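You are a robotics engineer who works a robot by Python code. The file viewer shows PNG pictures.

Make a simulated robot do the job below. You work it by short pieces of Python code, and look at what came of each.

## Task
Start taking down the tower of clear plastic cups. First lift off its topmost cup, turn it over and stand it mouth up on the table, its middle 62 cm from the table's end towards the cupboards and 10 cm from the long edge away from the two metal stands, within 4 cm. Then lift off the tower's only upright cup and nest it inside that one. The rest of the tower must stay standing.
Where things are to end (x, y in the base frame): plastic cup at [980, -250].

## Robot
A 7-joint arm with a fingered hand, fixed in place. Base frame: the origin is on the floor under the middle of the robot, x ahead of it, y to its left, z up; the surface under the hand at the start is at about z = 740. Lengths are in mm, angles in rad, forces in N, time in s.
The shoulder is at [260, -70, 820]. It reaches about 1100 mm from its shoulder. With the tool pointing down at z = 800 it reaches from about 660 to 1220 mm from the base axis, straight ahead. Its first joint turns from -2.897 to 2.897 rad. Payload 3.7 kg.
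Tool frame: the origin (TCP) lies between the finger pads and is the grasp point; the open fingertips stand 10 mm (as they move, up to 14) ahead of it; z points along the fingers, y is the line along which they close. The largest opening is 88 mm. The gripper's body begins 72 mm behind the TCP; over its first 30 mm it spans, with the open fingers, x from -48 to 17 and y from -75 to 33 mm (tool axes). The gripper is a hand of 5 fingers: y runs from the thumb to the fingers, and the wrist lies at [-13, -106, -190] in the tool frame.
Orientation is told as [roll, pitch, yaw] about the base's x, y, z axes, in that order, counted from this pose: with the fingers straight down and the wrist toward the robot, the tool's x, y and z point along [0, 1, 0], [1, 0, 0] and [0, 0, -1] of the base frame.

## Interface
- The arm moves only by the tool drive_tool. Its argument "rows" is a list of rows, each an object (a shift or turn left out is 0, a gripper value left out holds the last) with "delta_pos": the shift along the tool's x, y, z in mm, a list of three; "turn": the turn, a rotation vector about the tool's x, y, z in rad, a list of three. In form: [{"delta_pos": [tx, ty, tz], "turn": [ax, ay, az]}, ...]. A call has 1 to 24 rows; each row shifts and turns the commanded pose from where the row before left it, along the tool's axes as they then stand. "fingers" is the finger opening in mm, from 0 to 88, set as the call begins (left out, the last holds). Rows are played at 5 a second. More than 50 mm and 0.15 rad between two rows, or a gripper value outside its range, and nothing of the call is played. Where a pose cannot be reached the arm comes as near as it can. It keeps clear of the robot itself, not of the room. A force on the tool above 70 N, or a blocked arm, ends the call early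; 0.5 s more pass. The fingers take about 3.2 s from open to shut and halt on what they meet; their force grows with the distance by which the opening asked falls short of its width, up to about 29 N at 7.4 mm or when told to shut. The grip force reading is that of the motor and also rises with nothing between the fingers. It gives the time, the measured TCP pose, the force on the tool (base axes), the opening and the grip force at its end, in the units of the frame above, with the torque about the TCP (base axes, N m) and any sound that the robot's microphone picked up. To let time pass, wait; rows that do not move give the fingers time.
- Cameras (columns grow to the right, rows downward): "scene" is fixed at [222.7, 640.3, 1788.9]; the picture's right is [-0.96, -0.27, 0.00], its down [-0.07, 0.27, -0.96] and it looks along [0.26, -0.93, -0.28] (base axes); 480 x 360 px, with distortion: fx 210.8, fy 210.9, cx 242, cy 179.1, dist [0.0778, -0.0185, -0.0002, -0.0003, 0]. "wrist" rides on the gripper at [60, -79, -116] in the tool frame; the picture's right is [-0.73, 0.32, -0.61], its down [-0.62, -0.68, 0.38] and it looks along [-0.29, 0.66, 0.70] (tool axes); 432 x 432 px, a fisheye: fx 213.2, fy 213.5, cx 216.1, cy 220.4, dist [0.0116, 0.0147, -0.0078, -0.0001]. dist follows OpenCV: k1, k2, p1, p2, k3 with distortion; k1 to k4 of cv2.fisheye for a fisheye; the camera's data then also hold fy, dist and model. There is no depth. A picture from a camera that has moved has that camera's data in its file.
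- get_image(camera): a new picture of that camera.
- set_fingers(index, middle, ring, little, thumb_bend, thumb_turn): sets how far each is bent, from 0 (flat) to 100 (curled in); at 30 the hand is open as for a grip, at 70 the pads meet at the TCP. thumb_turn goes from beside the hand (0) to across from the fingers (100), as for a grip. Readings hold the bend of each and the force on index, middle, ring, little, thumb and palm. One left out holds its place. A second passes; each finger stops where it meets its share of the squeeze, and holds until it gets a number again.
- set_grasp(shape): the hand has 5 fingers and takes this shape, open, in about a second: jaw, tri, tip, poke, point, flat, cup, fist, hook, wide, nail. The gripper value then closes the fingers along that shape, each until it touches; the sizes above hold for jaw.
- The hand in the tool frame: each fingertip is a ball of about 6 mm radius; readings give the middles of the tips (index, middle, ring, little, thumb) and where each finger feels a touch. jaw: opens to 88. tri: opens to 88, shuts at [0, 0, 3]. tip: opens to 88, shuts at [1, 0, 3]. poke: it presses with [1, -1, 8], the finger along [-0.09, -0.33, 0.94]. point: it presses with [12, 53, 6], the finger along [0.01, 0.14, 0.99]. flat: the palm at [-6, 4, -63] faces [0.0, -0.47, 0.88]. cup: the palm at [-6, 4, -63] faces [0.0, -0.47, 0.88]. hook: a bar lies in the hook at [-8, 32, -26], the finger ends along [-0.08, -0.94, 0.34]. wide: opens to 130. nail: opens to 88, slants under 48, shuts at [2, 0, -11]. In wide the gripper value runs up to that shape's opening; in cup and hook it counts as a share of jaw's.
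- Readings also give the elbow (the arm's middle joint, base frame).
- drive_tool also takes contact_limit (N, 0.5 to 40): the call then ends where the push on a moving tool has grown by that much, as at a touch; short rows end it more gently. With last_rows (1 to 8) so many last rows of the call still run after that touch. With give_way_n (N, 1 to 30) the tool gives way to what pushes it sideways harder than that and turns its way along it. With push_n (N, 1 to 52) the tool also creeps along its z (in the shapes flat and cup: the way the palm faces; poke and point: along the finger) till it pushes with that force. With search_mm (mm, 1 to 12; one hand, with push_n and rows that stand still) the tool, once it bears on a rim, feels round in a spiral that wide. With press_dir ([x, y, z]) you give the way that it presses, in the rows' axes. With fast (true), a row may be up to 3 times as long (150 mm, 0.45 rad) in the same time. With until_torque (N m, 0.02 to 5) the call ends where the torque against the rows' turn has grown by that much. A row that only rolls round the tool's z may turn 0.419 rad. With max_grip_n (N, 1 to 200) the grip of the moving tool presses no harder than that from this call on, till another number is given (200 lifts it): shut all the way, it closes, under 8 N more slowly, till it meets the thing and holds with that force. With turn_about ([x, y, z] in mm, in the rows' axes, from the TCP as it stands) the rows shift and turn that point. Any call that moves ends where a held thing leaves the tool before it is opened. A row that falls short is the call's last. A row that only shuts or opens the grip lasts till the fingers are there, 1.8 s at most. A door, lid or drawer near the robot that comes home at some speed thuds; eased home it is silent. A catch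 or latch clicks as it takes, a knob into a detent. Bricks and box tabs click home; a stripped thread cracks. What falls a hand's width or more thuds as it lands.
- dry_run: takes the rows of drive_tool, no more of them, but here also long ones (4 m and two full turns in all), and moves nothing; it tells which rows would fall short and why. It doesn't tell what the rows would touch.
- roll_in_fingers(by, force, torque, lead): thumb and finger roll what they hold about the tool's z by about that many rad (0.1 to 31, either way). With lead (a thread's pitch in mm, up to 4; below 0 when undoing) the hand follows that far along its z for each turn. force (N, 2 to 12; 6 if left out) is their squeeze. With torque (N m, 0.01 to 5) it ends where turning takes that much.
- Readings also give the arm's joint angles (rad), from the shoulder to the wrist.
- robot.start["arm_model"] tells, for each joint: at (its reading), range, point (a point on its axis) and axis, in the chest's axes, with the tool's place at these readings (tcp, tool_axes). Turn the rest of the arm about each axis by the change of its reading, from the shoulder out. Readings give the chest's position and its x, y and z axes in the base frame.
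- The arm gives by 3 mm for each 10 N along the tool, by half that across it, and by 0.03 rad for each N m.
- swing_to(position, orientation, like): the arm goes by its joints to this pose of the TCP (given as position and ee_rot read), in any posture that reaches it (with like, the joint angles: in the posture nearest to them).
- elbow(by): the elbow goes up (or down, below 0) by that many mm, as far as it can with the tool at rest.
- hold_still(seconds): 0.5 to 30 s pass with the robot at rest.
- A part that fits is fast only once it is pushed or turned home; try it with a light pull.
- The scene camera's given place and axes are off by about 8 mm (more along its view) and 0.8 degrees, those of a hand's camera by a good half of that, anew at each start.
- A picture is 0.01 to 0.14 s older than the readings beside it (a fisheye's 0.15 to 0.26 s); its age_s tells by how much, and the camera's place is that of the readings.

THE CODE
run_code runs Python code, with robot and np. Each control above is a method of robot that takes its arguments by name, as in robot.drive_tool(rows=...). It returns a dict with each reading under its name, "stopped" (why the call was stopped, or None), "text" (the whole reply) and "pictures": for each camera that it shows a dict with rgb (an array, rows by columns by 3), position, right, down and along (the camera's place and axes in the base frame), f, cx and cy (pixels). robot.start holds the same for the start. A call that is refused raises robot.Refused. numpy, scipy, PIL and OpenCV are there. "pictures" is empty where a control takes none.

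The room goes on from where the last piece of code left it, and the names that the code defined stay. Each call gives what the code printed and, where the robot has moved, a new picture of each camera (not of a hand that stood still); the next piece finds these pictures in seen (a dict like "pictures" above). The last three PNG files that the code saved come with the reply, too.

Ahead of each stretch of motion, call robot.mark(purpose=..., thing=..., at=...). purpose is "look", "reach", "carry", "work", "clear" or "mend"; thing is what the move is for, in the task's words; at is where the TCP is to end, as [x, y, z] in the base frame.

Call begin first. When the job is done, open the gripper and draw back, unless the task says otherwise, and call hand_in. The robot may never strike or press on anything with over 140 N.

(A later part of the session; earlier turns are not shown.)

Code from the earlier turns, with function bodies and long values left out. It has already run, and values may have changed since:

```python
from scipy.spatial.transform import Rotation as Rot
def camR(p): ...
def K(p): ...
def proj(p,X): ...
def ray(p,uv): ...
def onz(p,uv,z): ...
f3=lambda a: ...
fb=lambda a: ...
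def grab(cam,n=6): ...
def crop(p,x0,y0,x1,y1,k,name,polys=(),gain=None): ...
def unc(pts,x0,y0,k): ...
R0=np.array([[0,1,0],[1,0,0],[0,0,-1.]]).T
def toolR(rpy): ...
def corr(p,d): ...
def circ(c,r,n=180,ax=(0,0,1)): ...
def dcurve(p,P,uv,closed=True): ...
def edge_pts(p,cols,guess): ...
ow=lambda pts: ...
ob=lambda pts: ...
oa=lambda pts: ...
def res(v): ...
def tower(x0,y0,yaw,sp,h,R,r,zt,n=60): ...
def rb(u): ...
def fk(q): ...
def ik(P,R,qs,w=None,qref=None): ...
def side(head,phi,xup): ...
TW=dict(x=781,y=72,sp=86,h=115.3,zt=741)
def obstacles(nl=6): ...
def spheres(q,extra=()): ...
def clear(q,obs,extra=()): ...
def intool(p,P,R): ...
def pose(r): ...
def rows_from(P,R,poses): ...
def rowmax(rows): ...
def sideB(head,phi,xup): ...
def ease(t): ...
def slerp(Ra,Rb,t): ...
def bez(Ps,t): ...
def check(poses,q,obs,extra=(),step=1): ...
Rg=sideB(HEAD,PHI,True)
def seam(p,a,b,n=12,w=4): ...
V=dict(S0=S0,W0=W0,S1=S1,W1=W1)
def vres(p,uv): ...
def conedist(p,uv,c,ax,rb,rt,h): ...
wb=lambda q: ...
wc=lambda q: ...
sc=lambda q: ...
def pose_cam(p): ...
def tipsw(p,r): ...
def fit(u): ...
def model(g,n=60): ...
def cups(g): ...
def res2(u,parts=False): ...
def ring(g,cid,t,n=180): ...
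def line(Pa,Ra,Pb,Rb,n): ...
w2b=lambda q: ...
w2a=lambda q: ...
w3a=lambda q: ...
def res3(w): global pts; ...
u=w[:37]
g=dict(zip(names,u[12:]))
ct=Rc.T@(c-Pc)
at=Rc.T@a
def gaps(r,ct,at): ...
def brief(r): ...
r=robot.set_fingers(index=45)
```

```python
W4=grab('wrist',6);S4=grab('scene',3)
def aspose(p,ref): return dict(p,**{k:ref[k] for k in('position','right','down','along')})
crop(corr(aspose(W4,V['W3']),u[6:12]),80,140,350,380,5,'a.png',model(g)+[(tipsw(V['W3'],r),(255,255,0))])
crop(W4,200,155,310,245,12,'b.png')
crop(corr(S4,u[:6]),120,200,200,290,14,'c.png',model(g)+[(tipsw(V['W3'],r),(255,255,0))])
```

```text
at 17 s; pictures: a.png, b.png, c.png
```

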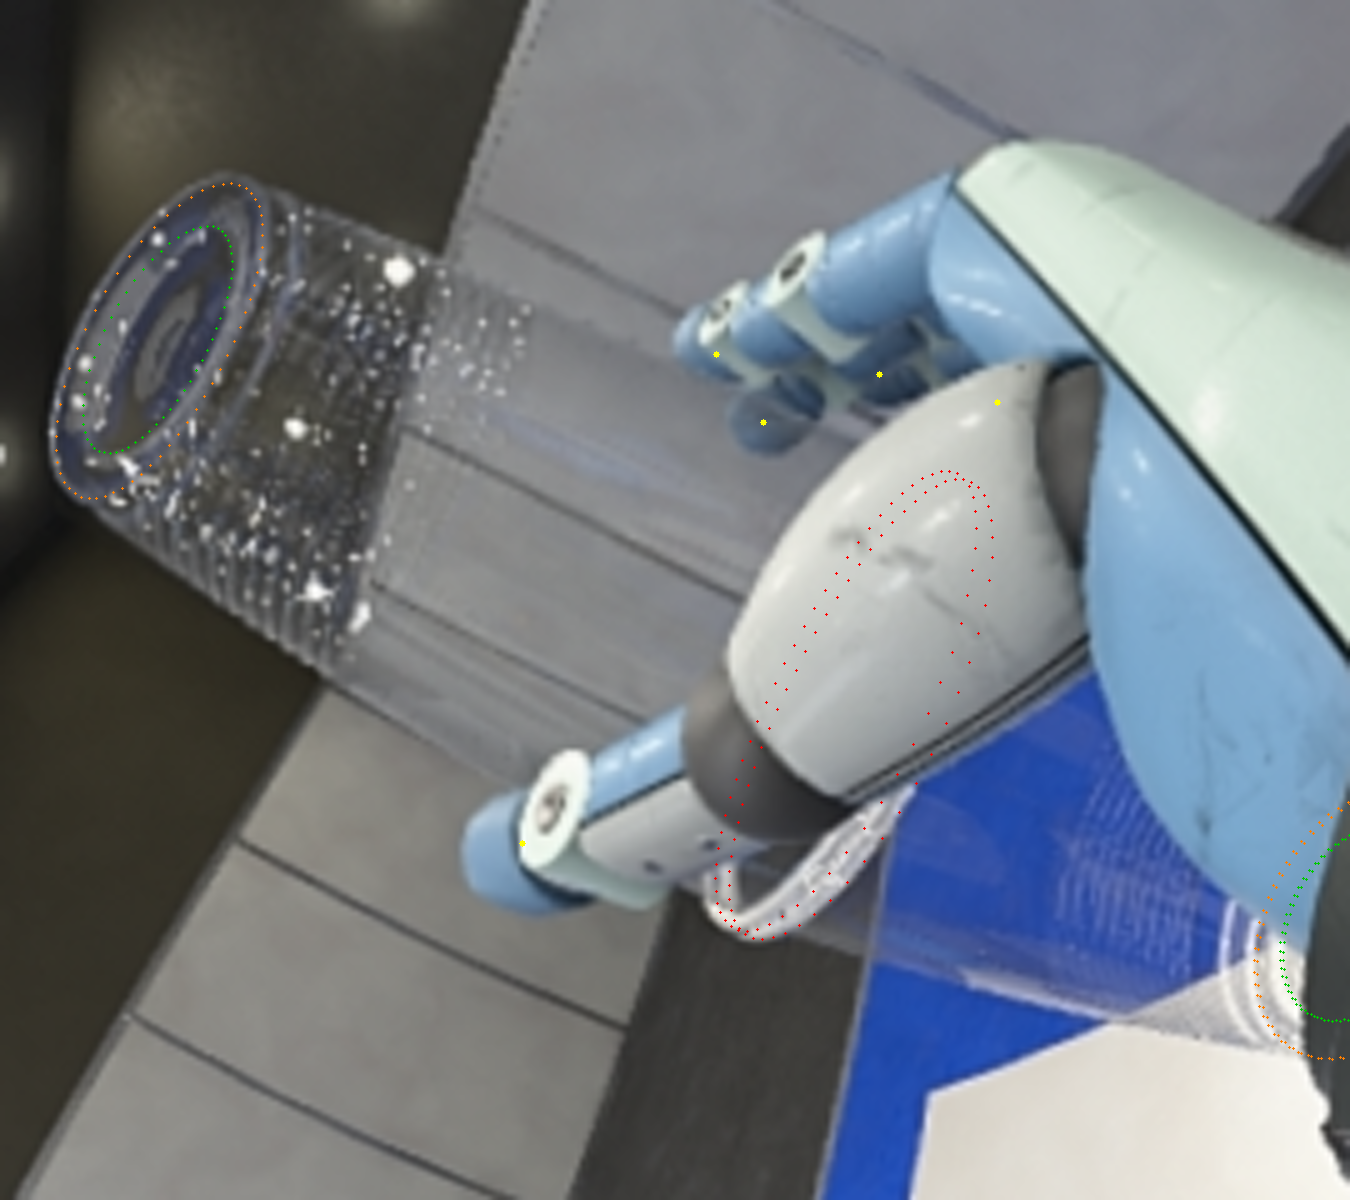

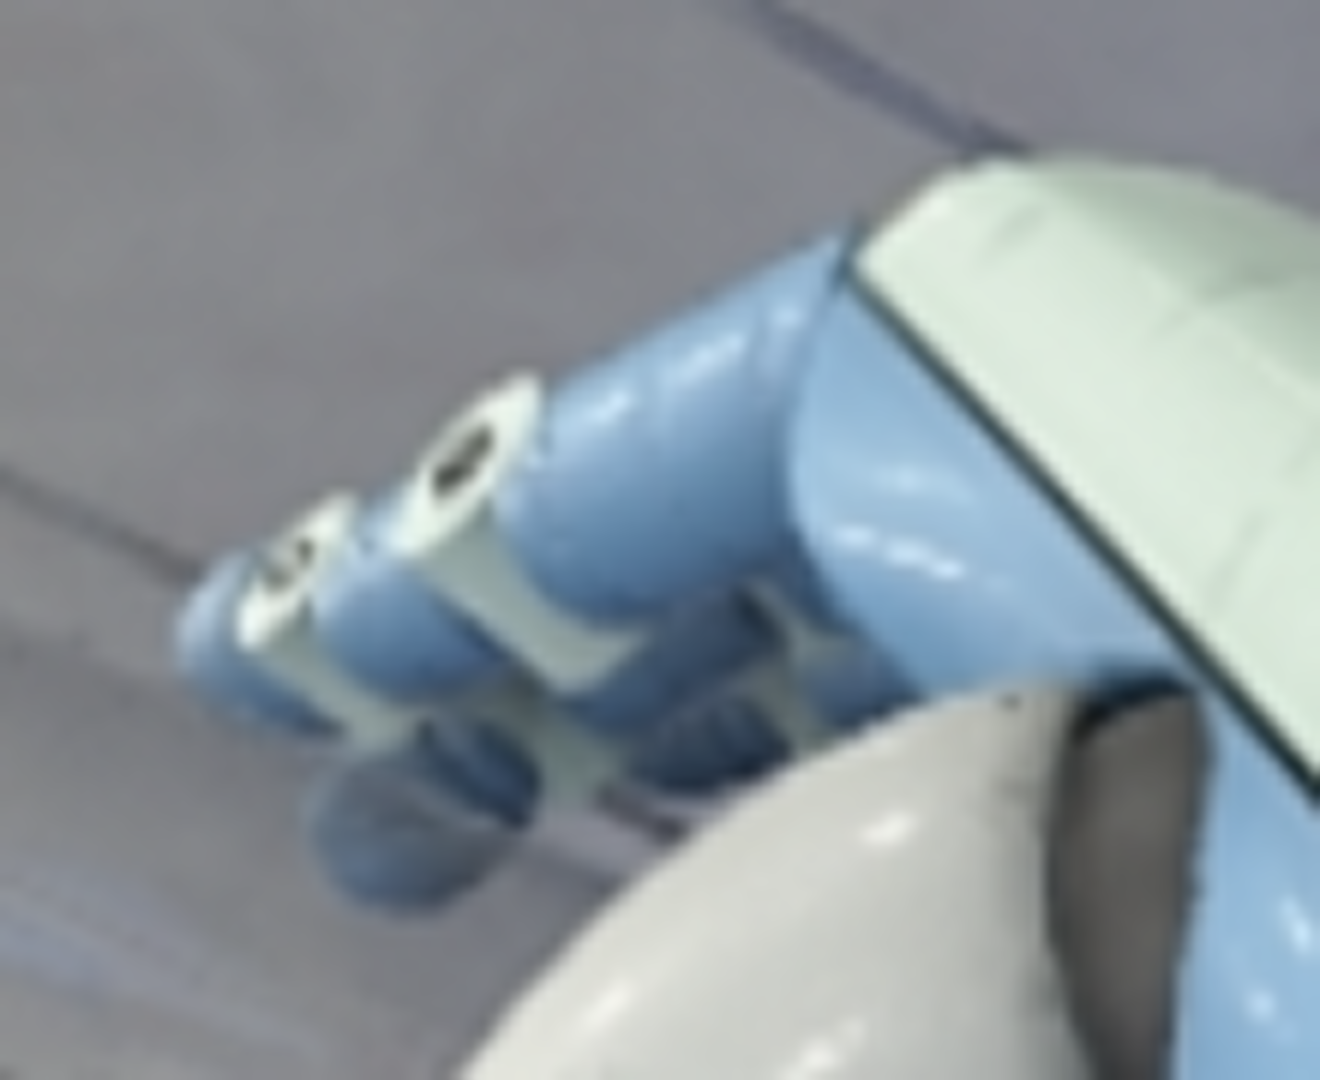

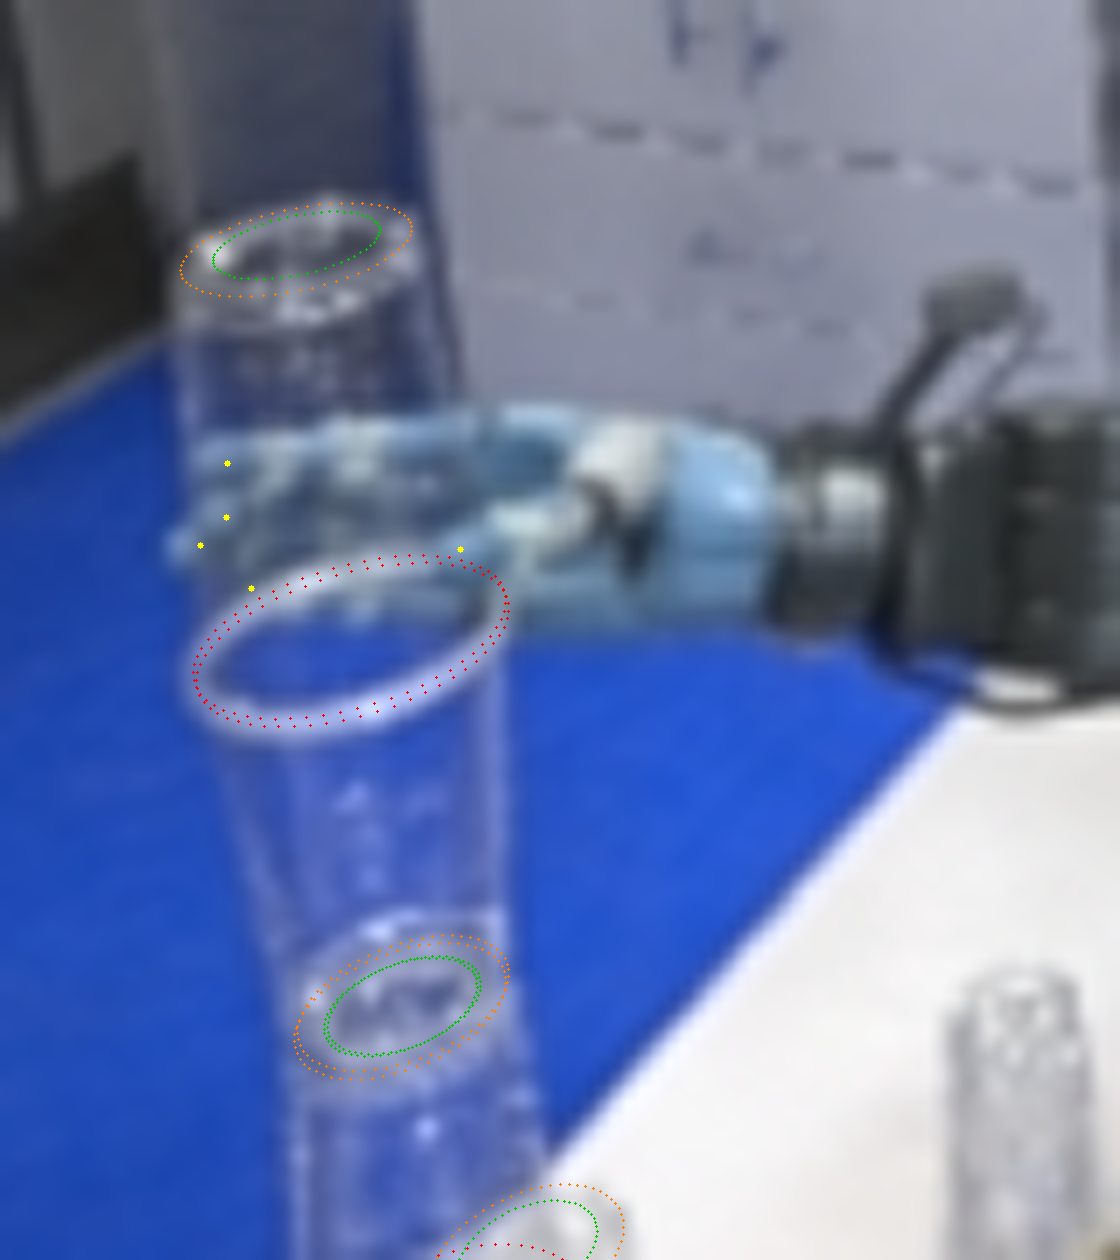

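```python
r=robot.set_fingers(index=50);brief(r);print(gaps(r,ct,at))
```

```text
{'time': 18.1, 'stopped': None, 'position': [779.0, 51.9, 1350.8], 'ft_force': [-0.1, 0.1, 0.2], 'opening': 69.7, 'grasp_force': 0.1, 'bend': [37.0, 38.0, 22.0, 16.0, 37.0, 98.0], 'finger forces': [0.1, 0.0, 0.0, 0.0, 0.0, 0.0], 'fingertips': [[5.8, 41.5, 3.5], [-9.1, 40.9, 3.6], [-22.5, 60.2, -6.2], [-36.9, 57.0, -22.6], [0.4, -42.5, 2.9]]} [('mean force', [-0.06, 0.33, -0.06])]
(array([ 75.358,  89.339, 105.291, 124.398,  80.546]), array([ 4.682,  2.923, 21.254, 18.387,  2.357]))
at 18 s; pictures: scene, wrist
```

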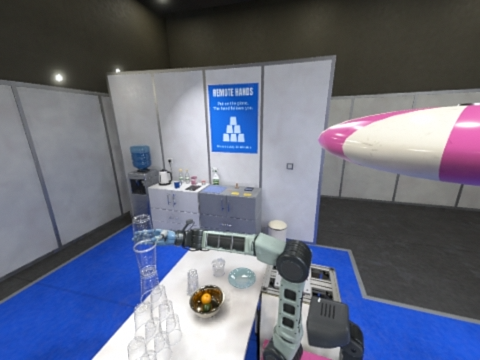

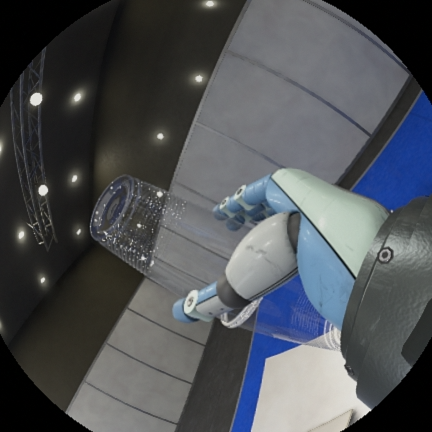

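```python
r=robot.set_fingers(index=55,middle=42,thumb_bend=40);print(r['text']);print(gaps(r,ct,at))
W4=grab('wrist',4)
crop(corr(aspose(W4,V['W3']),u[6:12]),80,140,350,380,5,'a.png',model(g)+[(tipsw(V['W3'],r),(255,255,0))])
```

```text
time: 19.1
position: [779.0, 51.9, 1350.9]
ee_rot: [1.92, 0.0, -0.175]
ft_force: [-0.6, -0.1, 0.7]
mean force: [-0.15, -0.25, 0.17]
moment: [-0.01, 0.02, -0.01]
opening: 60.7
grasp_force: 3.1
shape: fingers
bend: [44.0, 42.0, 22.0, 16.0, 39.0, 98.0]
finger forces: [2.1, 0.1, 0.0, 0.0, 2.1, 0.0]
fingertips: [[6.0, 32.4, 5.5], [-8.4, 35.7, 4.1], [-22.5, 60.2, -6.2], [-36.9, 57.0, -22.6], [-0.6, -43.0, 2.8]]
touch: [[5.1, 28.2, 6.6], -, -, -, [-0.7, -37.0, 1.4]]
joint angles: [0.408, -0.162, 0.281, 1.859, 2.068, 0.942, -0.169]
elbow: [233.7, -47.8, 1285.5]
chest position: [260.1, -0.5, 819.1]
chest axes: [[1.0, 0.0, -0.0009], [0.0, 1.0, 0.0003], [0.0009, -0.0003, 1.0]]
(array([ 74.481,  88.505, 105.291, 124.398,  81.52 ]), array([-4.483, -2.214, 21.254, 18.387,  2.775]))
at 19 s; pictures: scene, wrist, a.png
```

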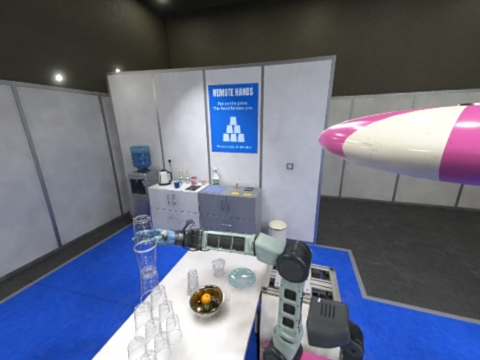

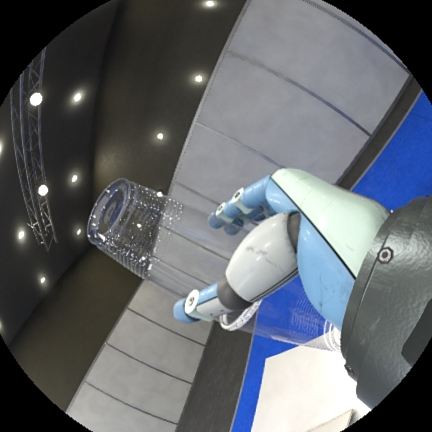

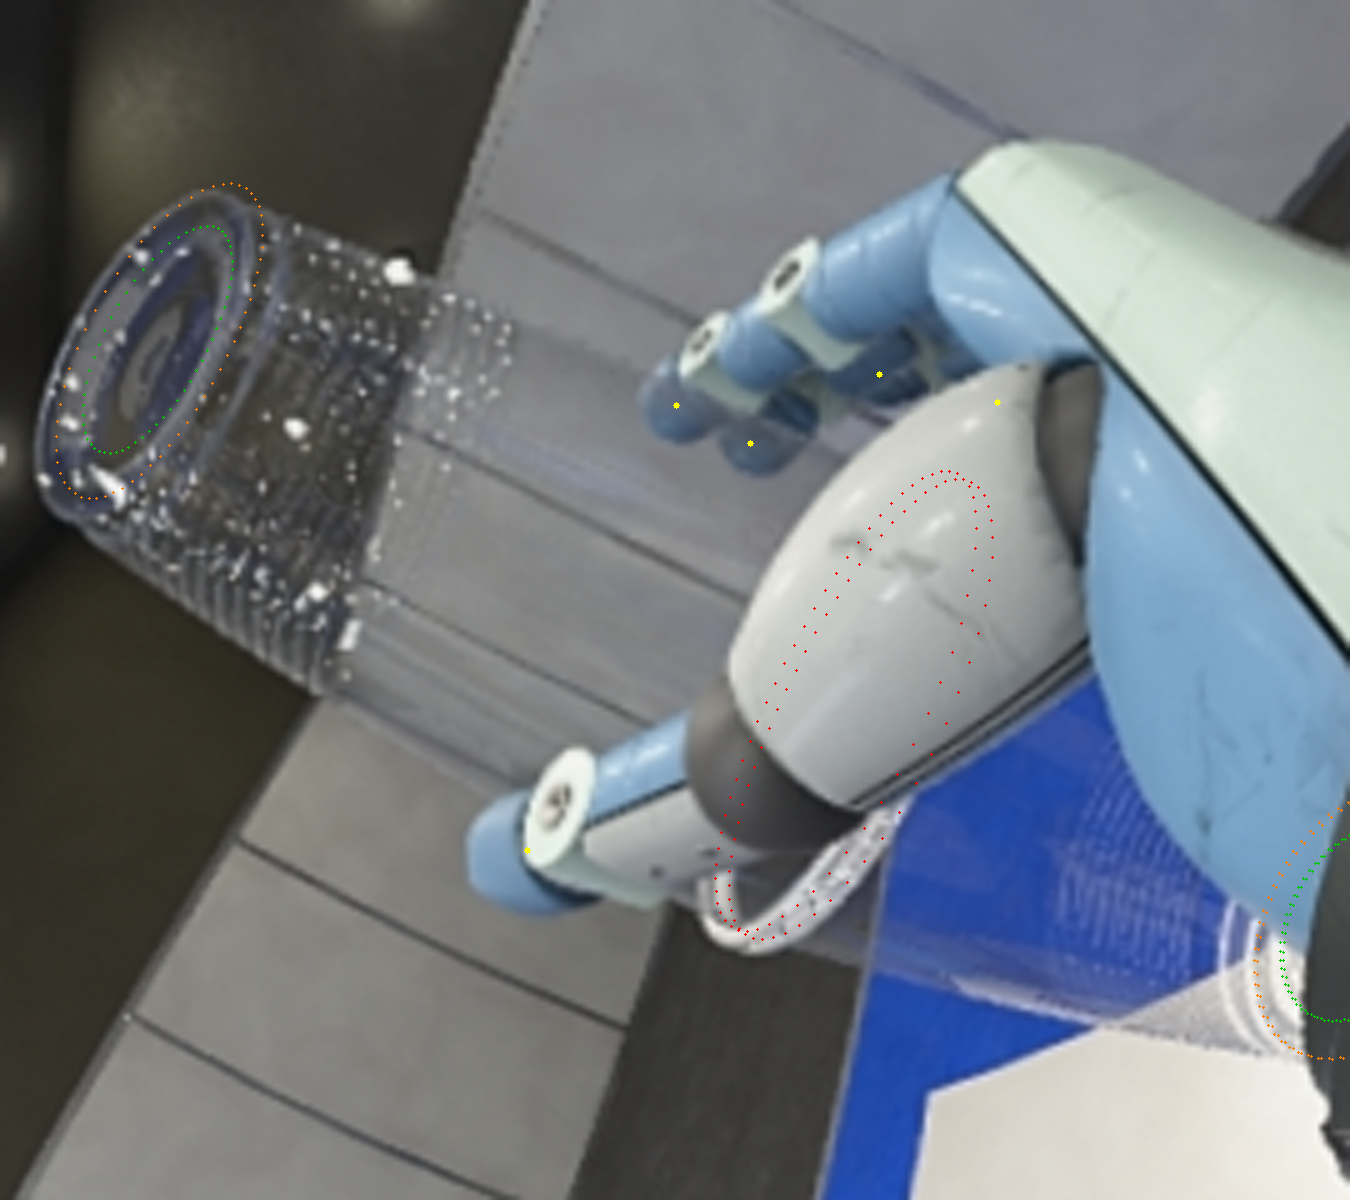

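```python
r=robot.set_fingers(middle=45,thumb_bend=42);print(r['text']);print(gaps(r,ct,at))
W4=grab('wrist',4);S4=grab('scene',3)
crop(corr(aspose(W4,V['W3']),u[6:12]),80,140,350,380,5,'a.png',model(g)+[(tipsw(V['W3'],r),(255,255,0))])
crop(corr(S4,u[:6]),120,200,200,320,11,'c.png',model(g))
```

```text
time: 20.5
position: [779.1, 51.9, 1350.8]
ee_rot: [1.92, 0.0, -0.175]
ft_force: [0.5, 0.6, 0.4]
mean force: [-0.07, -0.11, 0.16]
moment: [0.02, -0.02, 0.02]
opening: 58.3
grasp_force: 3.3
shape: fingers
bend: [44.0, 44.0, 22.0, 16.0, 42.0, 98.0]
finger forces: [1.9, 1.2, 0.0, 0.0, 3.3, 0.0]
fingertips: [[6.0, 32.4, 5.5], [-8.6, 34.3, 4.1], [-22.5, 60.2, -6.2], [-36.9, 57.0, -22.6], [-0.4, -39.7, 2.4]]
touch: [[5.0, 29.3, 5.3], [-8.9, 29.9, 2.2], -, -, [-1.5, -35.3, 1.7]]
joint angles: [0.41, -0.162, 0.281, 1.859, 2.068, 0.942, -0.171]
elbow: [233.7, -47.8, 1285.5]
chest position: [260.1, -0.5, 819.1]
chest axes: [[1.0, 0.0, -0.0009], [0.0, 1.0, 0.0003], [0.0009, -0.0003, 1.0]]
(array([ 74.481,  88.692, 105.291, 124.398,  81.471]), array([-4.483, -3.624, 21.254, 18.387, -0.478]))
at 20 s; pictures: scene, wrist, a.png, c.png
```

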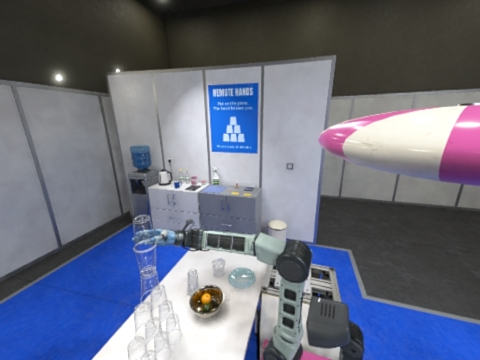

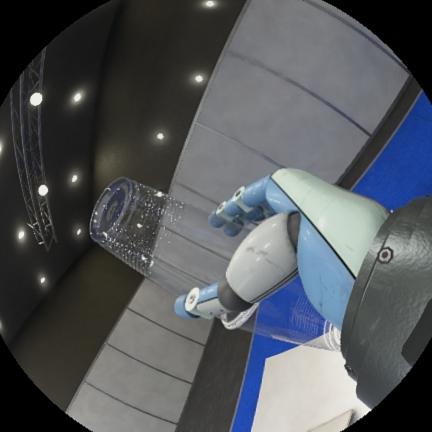

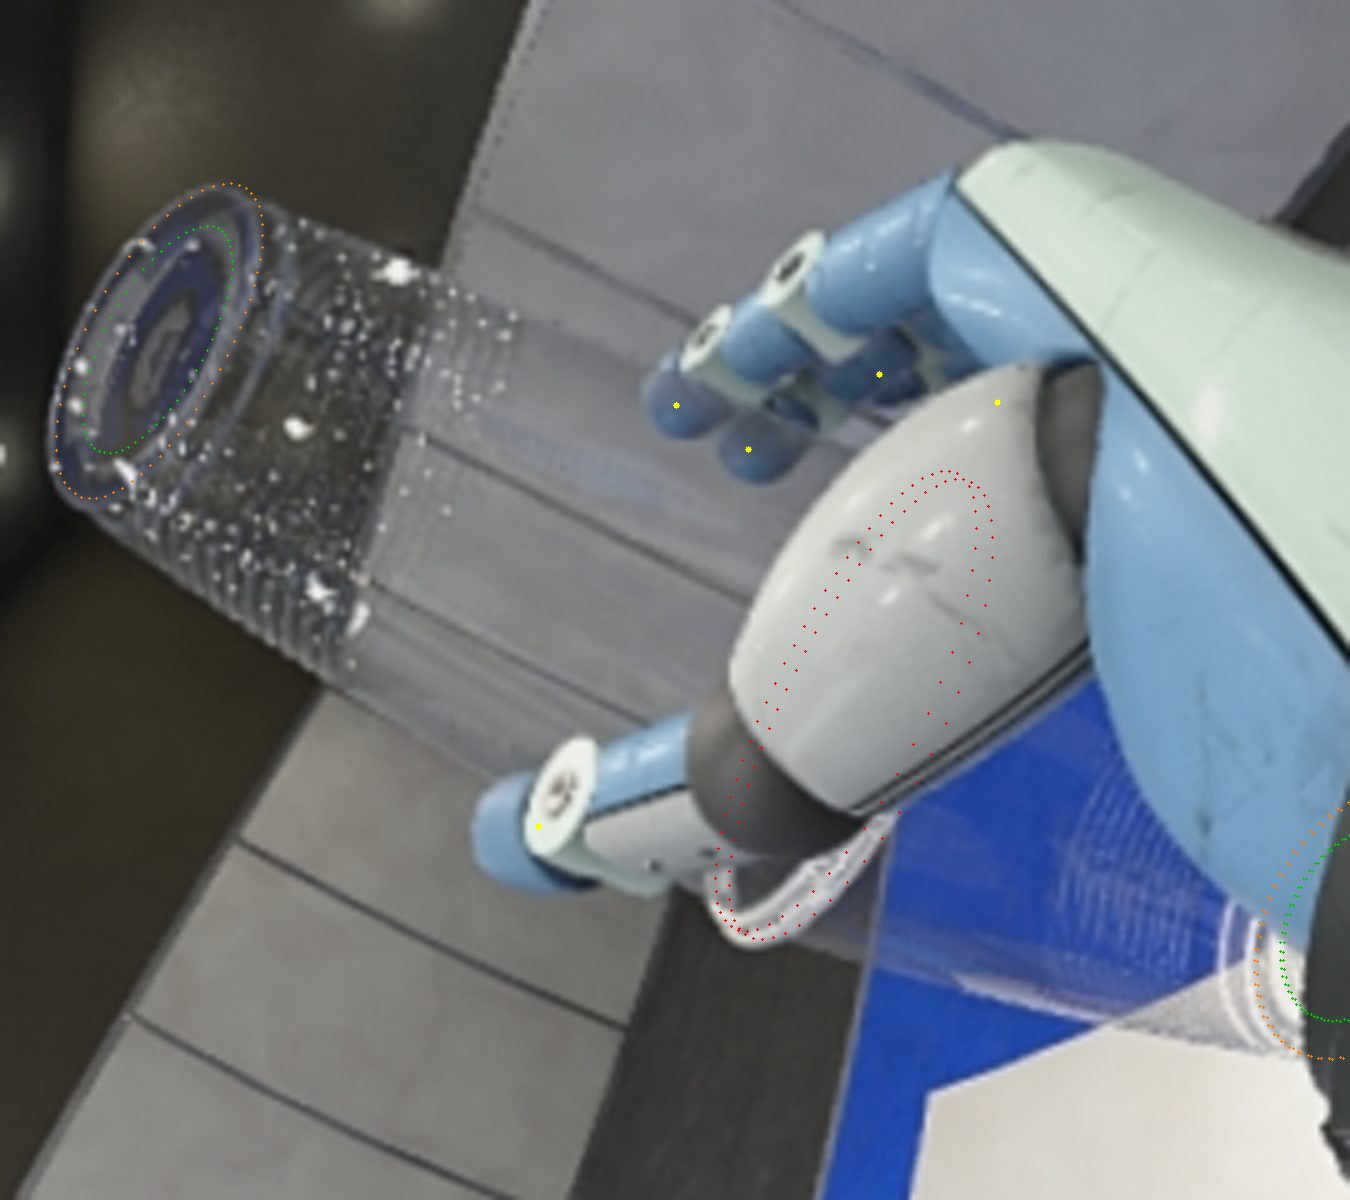

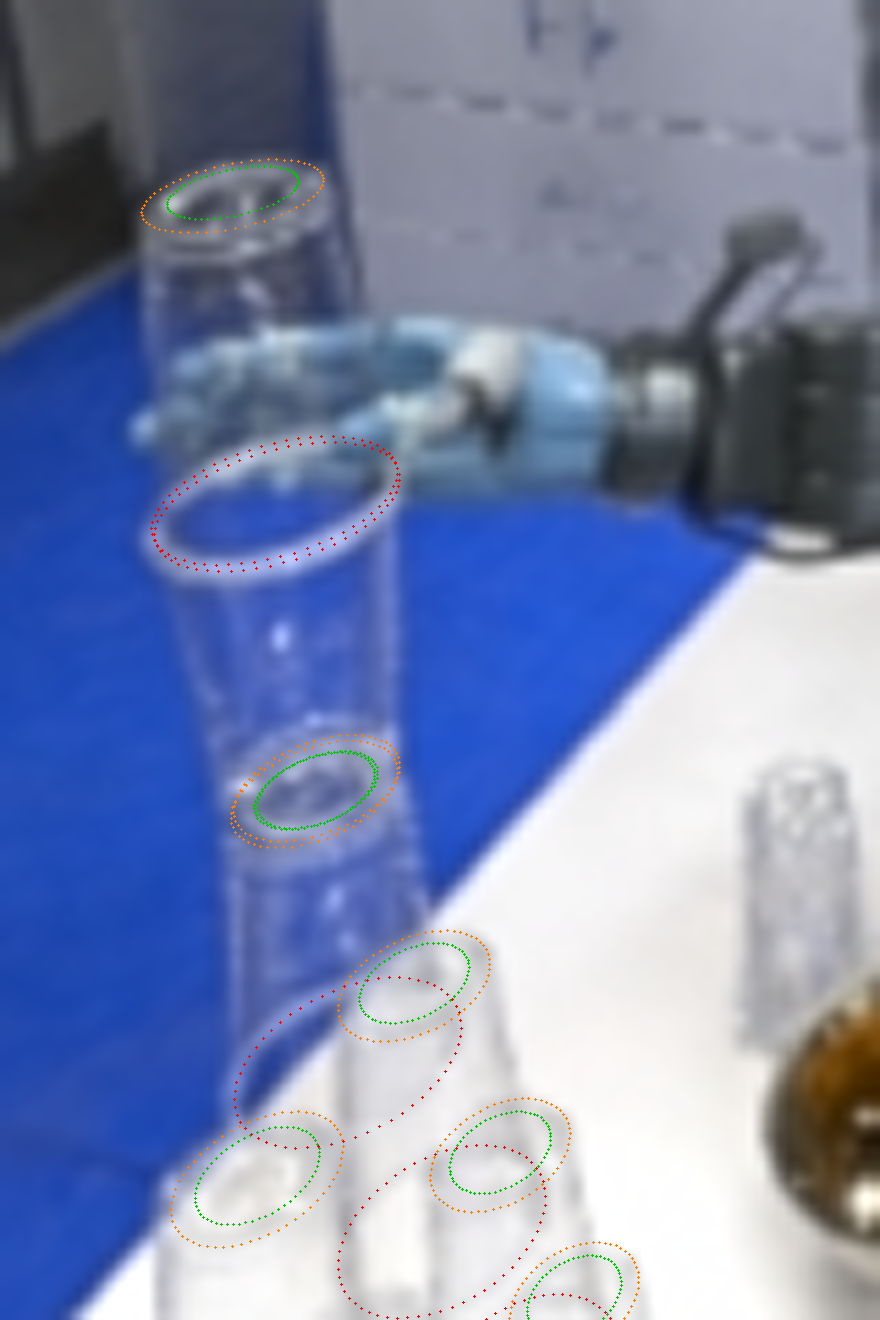

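```python
TW.update(x=780,y=60,sp=78,h=115.6,zt=740)
qn=np.array(r['joint angles'])
cupS=[(tuple(ct+at*k),40) for k in(15,55,100)]
Rp=sideB(-50,20,False)
Pn,Rn=pose(r)
for PA,RA in [([790,-130,1385],Rg),([850,-170,1370],slerp(Rg,R0,.25)),([900,-230,1330],sideB(45,10,True))]:
    qa,e=ik(np.array(PA,float),RA,qn)
    qb,e2=ik(np.array([990,-270,1000.]),Rp,np.array([.25,.4,0,1.9,0,-.5,-1.35]))
    print(qa,qb,e,e2)
    for t in np.linspace(0,1,9):
        q=qa+(qb-qa)*t;print(fk(q)[0].round(),(fk(q)[1]@at).round(2),clear(q,obstacles(5),cupS)[:2])
```

```text
[ 0.511 -0.016  0.017  1.636  1.882  1.242  0.064] [ 0.264  0.299  0.024  1.81  -0.159 -0.265 -1.221] 0.0031664226371774114 0.005650254147094036
[ 790. -130. 1385.] [ 0.  0. -1.] [(113, 'L4', 'h20'), (180, 'L3', 'h20')]
[ 842. -135. 1293.] [-0.13 -0.3  -0.94] [(109, 'L4', 'h18'), (140, 'L3', 'h20')]
[ 875. -153. 1202.] [-0.24 -0.6  -0.76] [(123, 'L4', 'h18'), (130, 'L3', 'h18')]
[ 894. -183. 1122.] [-0.31 -0.84 -0.45] [(130, 'L2', 'h18'), (149, 'L3', 'h18')]
[ 907. -219. 1061.] [-0.29 -0.95 -0.06] [(144, 'L1', 'h18'), (148, 'stack', 'h20')]
[ 919. -255. 1021.] [-0.21 -0.91  0.35] [(112, 'stack', 'h20'), (138, 'L2', 'h17')]
[ 937. -280. 1002.] [-0.1  -0.71  0.7 ] [(87, 'stack', 'h18'), (134, 'L1', 'h17')]
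[ 961. -287.  997.] [-0.01 -0.38  0.92] [(79, 'stack', 'h18'), (135, 'L1', 'h17')]
[ 990. -270. 1000.] [ 0. -0.  1.] [(95, 'stack', 'h17'), (117, 'L1', 'wr')]
[0.544 0.2   0.009 1.203 1.441 1.336 0.088] [ 0.264  0.299  0.024  1.81  -0.159 -0.265 -1.221] 0.008018169618060914 0.005650254147094036
[ 850. -170. 1370.] [-0.03 -0.46 -0.89] [(159, 'L4', 'h19'), (213, 'L3', 'h20')]
[ 896. -189. 1289.] [-0.13 -0.65 -0.74] [(158, 'L4', 'h18'), (198, 'L3', 'h18')]
[ 925. -214. 1210.] [-0.22 -0.83 -0.51] [(190, 'L4', 'h18'), (193, 'L3', 'h18')]
[ 942. -242. 1140.] [-0.26 -0.94 -0.21] [(197, 'L2', 'h18'), (218, 'L4', 'h17')]
[ 951. -270. 1084.] [-0.24 -0.96  0.14] [(174, 'stack', 'h20'), (195, 'L2', 'h17')]
[ 957. -292. 1045.] [-0.17 -0.86  0.48] [(137, 'stack', 'h19'), (177, 'L2', 'h17')]
[ 966. -303. 1020.] [-0.07 -0.64  0.76] [(102, 'stack', 'h18'), (163, 'L1', 'h17')]
[ 977. -297. 1007.] [-0.   -0.34  0.94] [(91, 'stack', 'h18'), (144, 'L2', 'wr')]
[ 990. -270. 1000.] [ 0. -0.  1.] [(95, 'stack', 'h17'), (117, 'L1', 'wr')]
[ 0.478  0.06   0.019  1.607  1.945  0.635 -0.256] [ 0.264  0.299  0.024  1.81  -0.159 -0.265 -1.221] 0.002020263282487682 0.005650254147094036
[ 900. -230. 1330.] [-0.12 -0.12 -0.99] [(207, 'L4', 'h3'), (241, 'L3', 'h3')]
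[ 924. -229. 1249.] [-0.3  -0.42 -0.86] [(212, 'L4', 'h3'), (216, 'L3', 'h3')]
[ 936. -237. 1176.] [-0.42 -0.67 -0.61] [(204, 'L2', 'h3'), (208, 'L4', 'h17')]
[ 940. -252. 1115.] [-0.47 -0.84 -0.27] [(191, 'L2', 'h17'), (195, 'stack', 'h20')]
[ 942. -270. 1068.] [-0.42 -0.9   0.11] [(155, 'stack', 'h20'), (162, 'L2', 'h17')]
[ 947. -286. 1037.] [-0.32 -0.82  0.47] [(125, 'stack', 'h3'), (155, 'L2', 'h17')]
[ 956. -294. 1018.] [-0.18 -0.63  0.76] [(102, 'stack', 'h18'), (142, 'L1', 'h17')]
[ 971. -290. 1008.] [-0.06 -0.34  0.94] [(92, 'stack', 'h18'), (134, 'L2', 'wr')]
[ 990. -270. 1000.] [ 0. -0.  1.] [(95, 'stack', 'h17'), (117, 'L1', 'wr')]
at 20 s; pictures: none, as the robot has not moved
```

```python
robot.mark(purpose='carry',thing='topmost cup of the tower',at=[980,-246,822])
PA=np.array([850,-190,1385.]);RA=slerp(Rg,R0,.2)
poses=[(Pn+[0,0,z],Rn) for z in(1,3,6,11,18,28)]
Pl=poses[-1][0]
for t in np.arange(1,12)/11:
    e=0.3*t+0.7*ease(t)
    poses.append((bez([Pl,Pl+[0,0,40],Pl+[10,-140,40],PA],e),slerp(Rn,RA,ease(max(0,(e-.35)/.65)))))
rows=rows_from(Pn,Rn,poses);print(rowmax(rows))
r=robot.drive_tool(rows=rows);print(r['text'])
S5=grab('scene',3);crop(corr(S5,u[:6]),110,190,230,360,8,'c.png',model(g))
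```

```text
(np.float64(38.99704550169819), np.float64(0.10192584923060304))
time: 25.1
position: [852.2, -190.1, 1382.6]
ee_rot: [1.544, -0.028, -0.147]
ft_force: [0.7, 0.0, 0.1]
moment: [-0.01, 0.01, 0.0]
opening: 58.8
grasp_force: 3.3
shape: fingers
bend: [45.0, 45.0, 22.0, 16.0, 36.0, 99.0]
finger forces: [1.3, 1.9, 0.0, 0.0, 3.3, 0.0]
fingertips: [[5.9, 31.4, 4.8], [-7.9, 32.4, 3.1], [-22.5, 60.2, -6.2], [-36.9, 57.0, -22.6], [-1.8, -41.1, 1.8]]
touch: [[4.7, 28.4, 6.2], [-7.7, 28.6, 3.6], -, -, [-1.3, -36.3, 1.1]]
joint angles: [0.628, 0.216, 0.08, 1.196, 1.51, 1.333, 0.126]
elbow: [377.7, -151.2, 1267.4]
joints allow a turn about the tool's z of: [1.047, -2.269]
chest position: [260.3, -0.9, 819.1]
chest axes: [[1.0, 0.0, -0.0011], [0.0, 1.0, 0.0007], [0.0011, -0.0007, 1.0]]
at 25 s; pictures: scene, wrist, c.png
```

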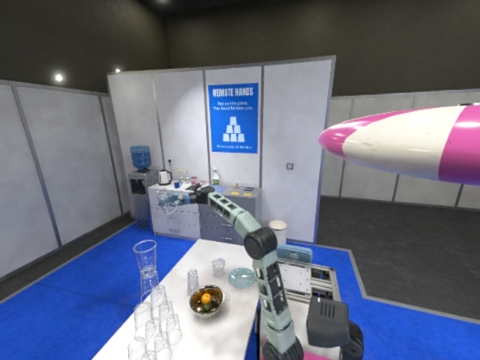

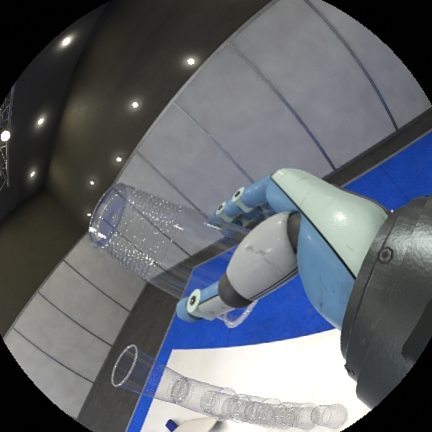

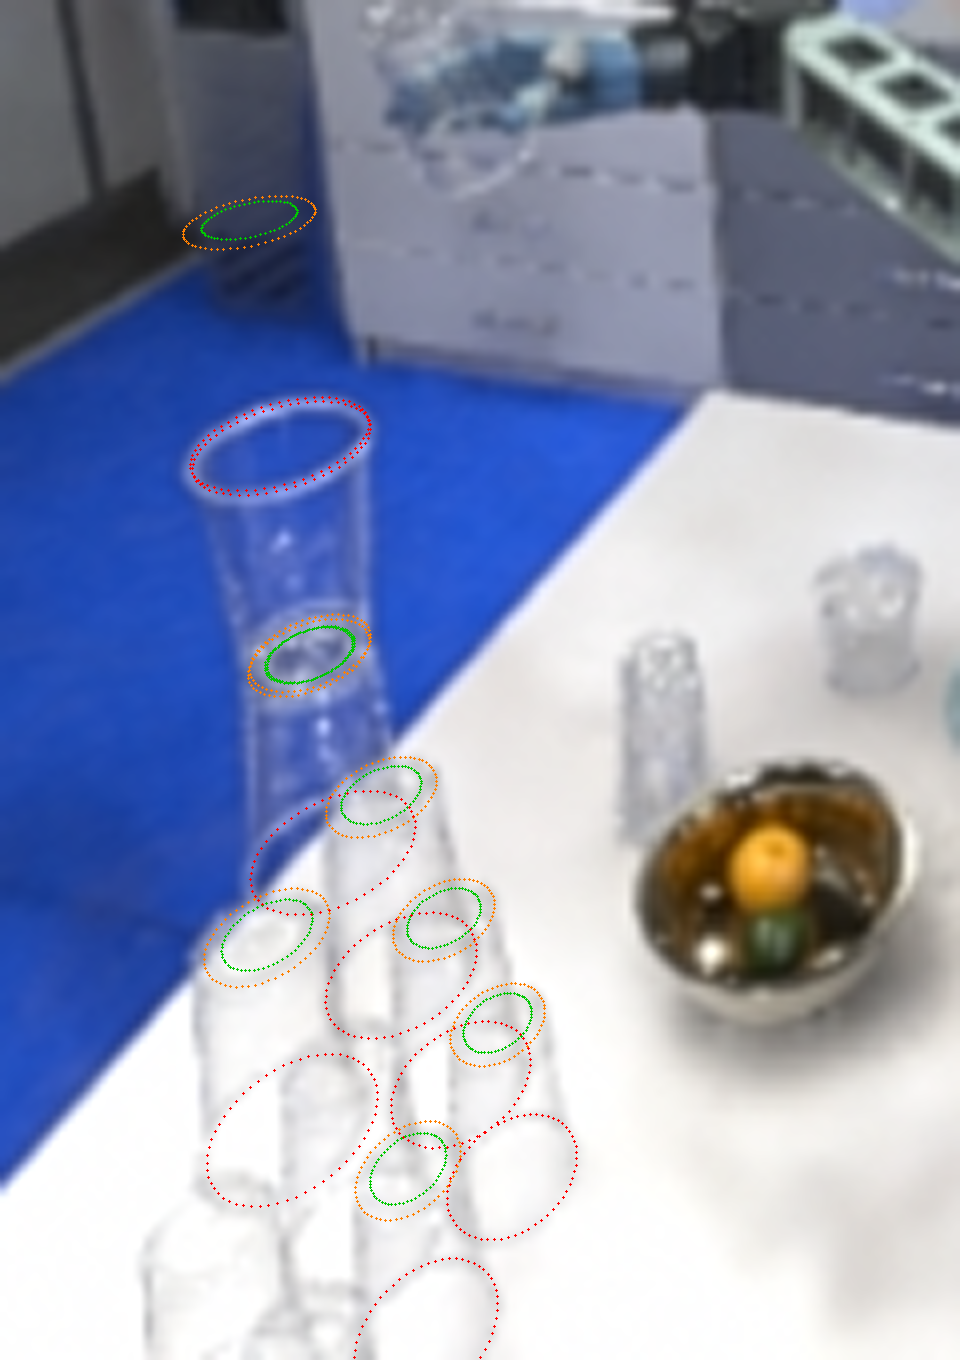

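```python
r5=r;W5=grab('wrist',6)
def rpy(R): return Rot.from_matrix(R@R0.T).as_euler('xyz').tolist()
qa=np.array(r['joint angles']);PB=np.array([990,-262,1000.])
qb,e2=ik(PB,Rp,np.array([.25,.4,0,1.9,0,-.5,-1.35]))
cl=[clear(qa+(qb-qa)*t,obstacles(5),cupS)[0] for t in np.linspace(0,1,15)];print(qb,min(cl),rpy(Rp))
assert min(cl)[0]>60
r=robot.swing_to(position=PB.tolist(),orientation=rpy(Rp),like=qb.tolist());print(r['text'])
r6=r;W6=grab('wrist',6);S6=grab('scene',3)
crop(corr(aspose(W6,V['W3']),u[6:12]),70,140,340,380,5,'a.png',model(g)[-3:])
crop(W6,0,0,432,432,3,'b.png')
crop(corr(S6,u[:6]),110,220,260,360,9,'c.png',[(fk(r['joint angles'])[2],(255,0,0)),(W6['position'][None],(255,0,255))])
```

```text
[ 0.245  0.296  0.018  1.815 -0.111 -0.265 -1.261] (94, 'stack', 'h18') [-1.2217304763960306, 0.0, 0.6981317007977319]
Traceback (most recent call last):
  File "code30", line 8, in <module>
    r=robot.swing_to(position=PB.tolist(),orientation=rpy(Rp),like=qb.tolist());print(r['text'])
Refused: it found no way there; nothing moved
at 25 s; pictures: scene, wrist
```

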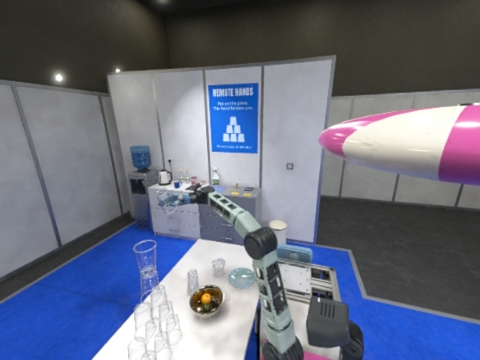

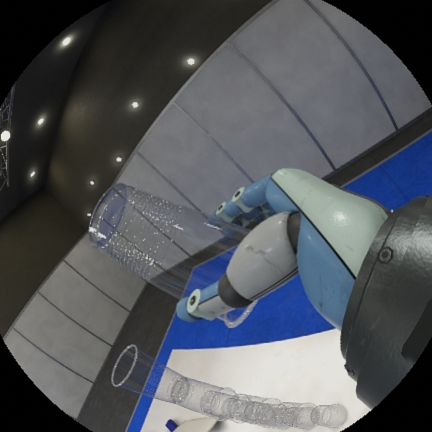

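```python
Pn,Rn=pose(r5)
def jpath(qa,qb,Pa,Ra,Pb,Rb,n,ef=ease):
    fa,fb_=fk(qa),fk(qb);o=[]
    for t in np.arange(1,n+1)/n:
        e=ef(t);p,R,_,_=fk(qa+(qb-qa)*e);R=Rot.from_matrix(R).as_matrix()
        o.append((p+(Pa-fa[0])*(1-e)+(Pb-fb_[0])*e,slerp(Ra@Rot.from_matrix(fa[1]).as_matrix().T,Rb@Rot.from_matrix(fb_[1]).as_matrix().T,e)@R))
    return o
def trap(t,a=.15):
    vv=1/(1-a)
    return vv*t*t/(2*a) if t<a else (1-vv*(1-t)**2/(2*a) if t>1-a else vv*(t-a/2))
poses=jpath(qa,qb,Pn,Rn,PB,Rp,24,trap)
rows=rows_from(Pn,Rn,poses);print(rowmax(rows))
d=robot.dry_run(rows=rows);print(d)
print(robot.dry_run(rows=rows_from(Pn,Rn,poses[1::2]+[(np.array([985,-250,z]),Rp) for z in(940,880,820)]))['text'])
```

```text
(np.float64(36.61747264950673), np.float64(0.16079206520703793))
{'stopped': None, 'text': 'every row is in reach\nfingertips at the last pose, as now bent (base frame): [[1014.0, -243.0, 992.0], [1017.0, -245.0, 1006.0], [1036.0, -225.0, 1023.0], [1026.0, -218.0, 1042.0], [959.0, -291.0, 1000.0]]', 'every row is in reach': '', 'fingertips at the last pose, as now bent (base frame)': [[1014.0, -243.0, 992.0], [1017.0, -245.0, 1006.0], [1036.0, -225.0, 1023.0], [1026.0, -218.0, 1042.0], [959.0, -291.0, 1000.0]], 'pictures': {}}
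every row is in reach
fingertips at the last pose, as now bent (base frame): [[1009.0, -232.0, 812.0], [1012.0, -233.0, 826.0], [1030.0, -213.0, 843.0], [1021.0, -207.0, 862.0], [954.0, -280.0, 820.0]]
at 25 s; pictures: scene, wrist
```

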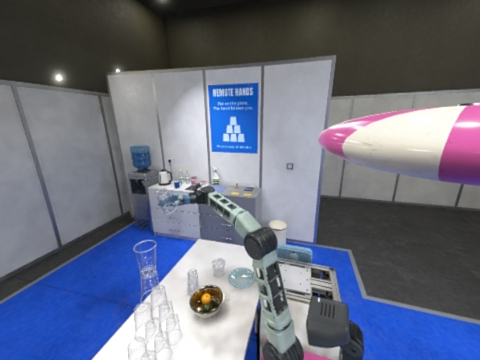

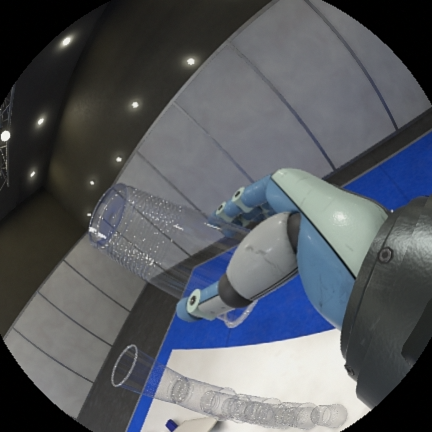

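```python
poses=jpath(qa,qb,Pn,Rn,PB,Rp,24,lambda t:trap(t,.083))
rows=rows_from(Pn,Rn,poses);print(rowmax(rows))
r=robot.drive_tool(rows=rows);print(r['text'])
r6=r;W6=grab('wrist',6);S6=grab('scene',3)
crop(corr(aspose(W6,V['W3']),u[6:12]),70,140,340,380,5,'a.png',model(g)[-3:])
crop(W6,0,0,432,432,3,'b.png')
crop(corr(S6,u[:6]),110,220,260,360,9,'c.png',[(fk(r['joint angles'])[2],(255,0,0)),(W6['position'][None],(255,0,255))])
```

```text
(np.float64(35.03163107830034), np.float64(0.14919117752344116))
time: 30.9
position: [989.1, -261.0, 998.8]
ee_rot: [-1.223, 0.007, 0.701]
ft_force: [-0.5, -0.6, -0.7]
moment: [-0.01, -0.01, 0.01]
opening: 58.8
grasp_force: 3.2
shape: fingers
bend: [45.0, 45.0, 22.0, 16.0, 36.0, 99.0]
finger forces: [1.3, 1.8, 0.0, 0.0, 3.3, 0.0]
fingertips: [[5.9, 31.4, 4.8], [-7.9, 32.4, 3.1], [-22.5, 60.2, -6.2], [-36.9, 57.0, -22.6], [-1.8, -41.1, 1.8]]
touch: [[5.3, 27.0, 6.3], [-8.2, 29.2, 2.6], -, -, [-1.6, -35.7, 0.6]]
joint angles: [0.323, 0.29, 0.112, 1.822, -0.037, -0.262, -1.361]
elbow: [427.2, -118.7, 1255.1]
joints allow a turn about the tool's z of: [5.934, -3.142]
chest position: [260.4, -0.7, 819.1]
chest axes: [[1.0, 0.0, -0.0012], [0.0, 1.0, 0.0006], [0.0012, -0.0006, 1.0]]
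at 31 s; pictures: scene, wrist, a.png, b.png, c.png
```

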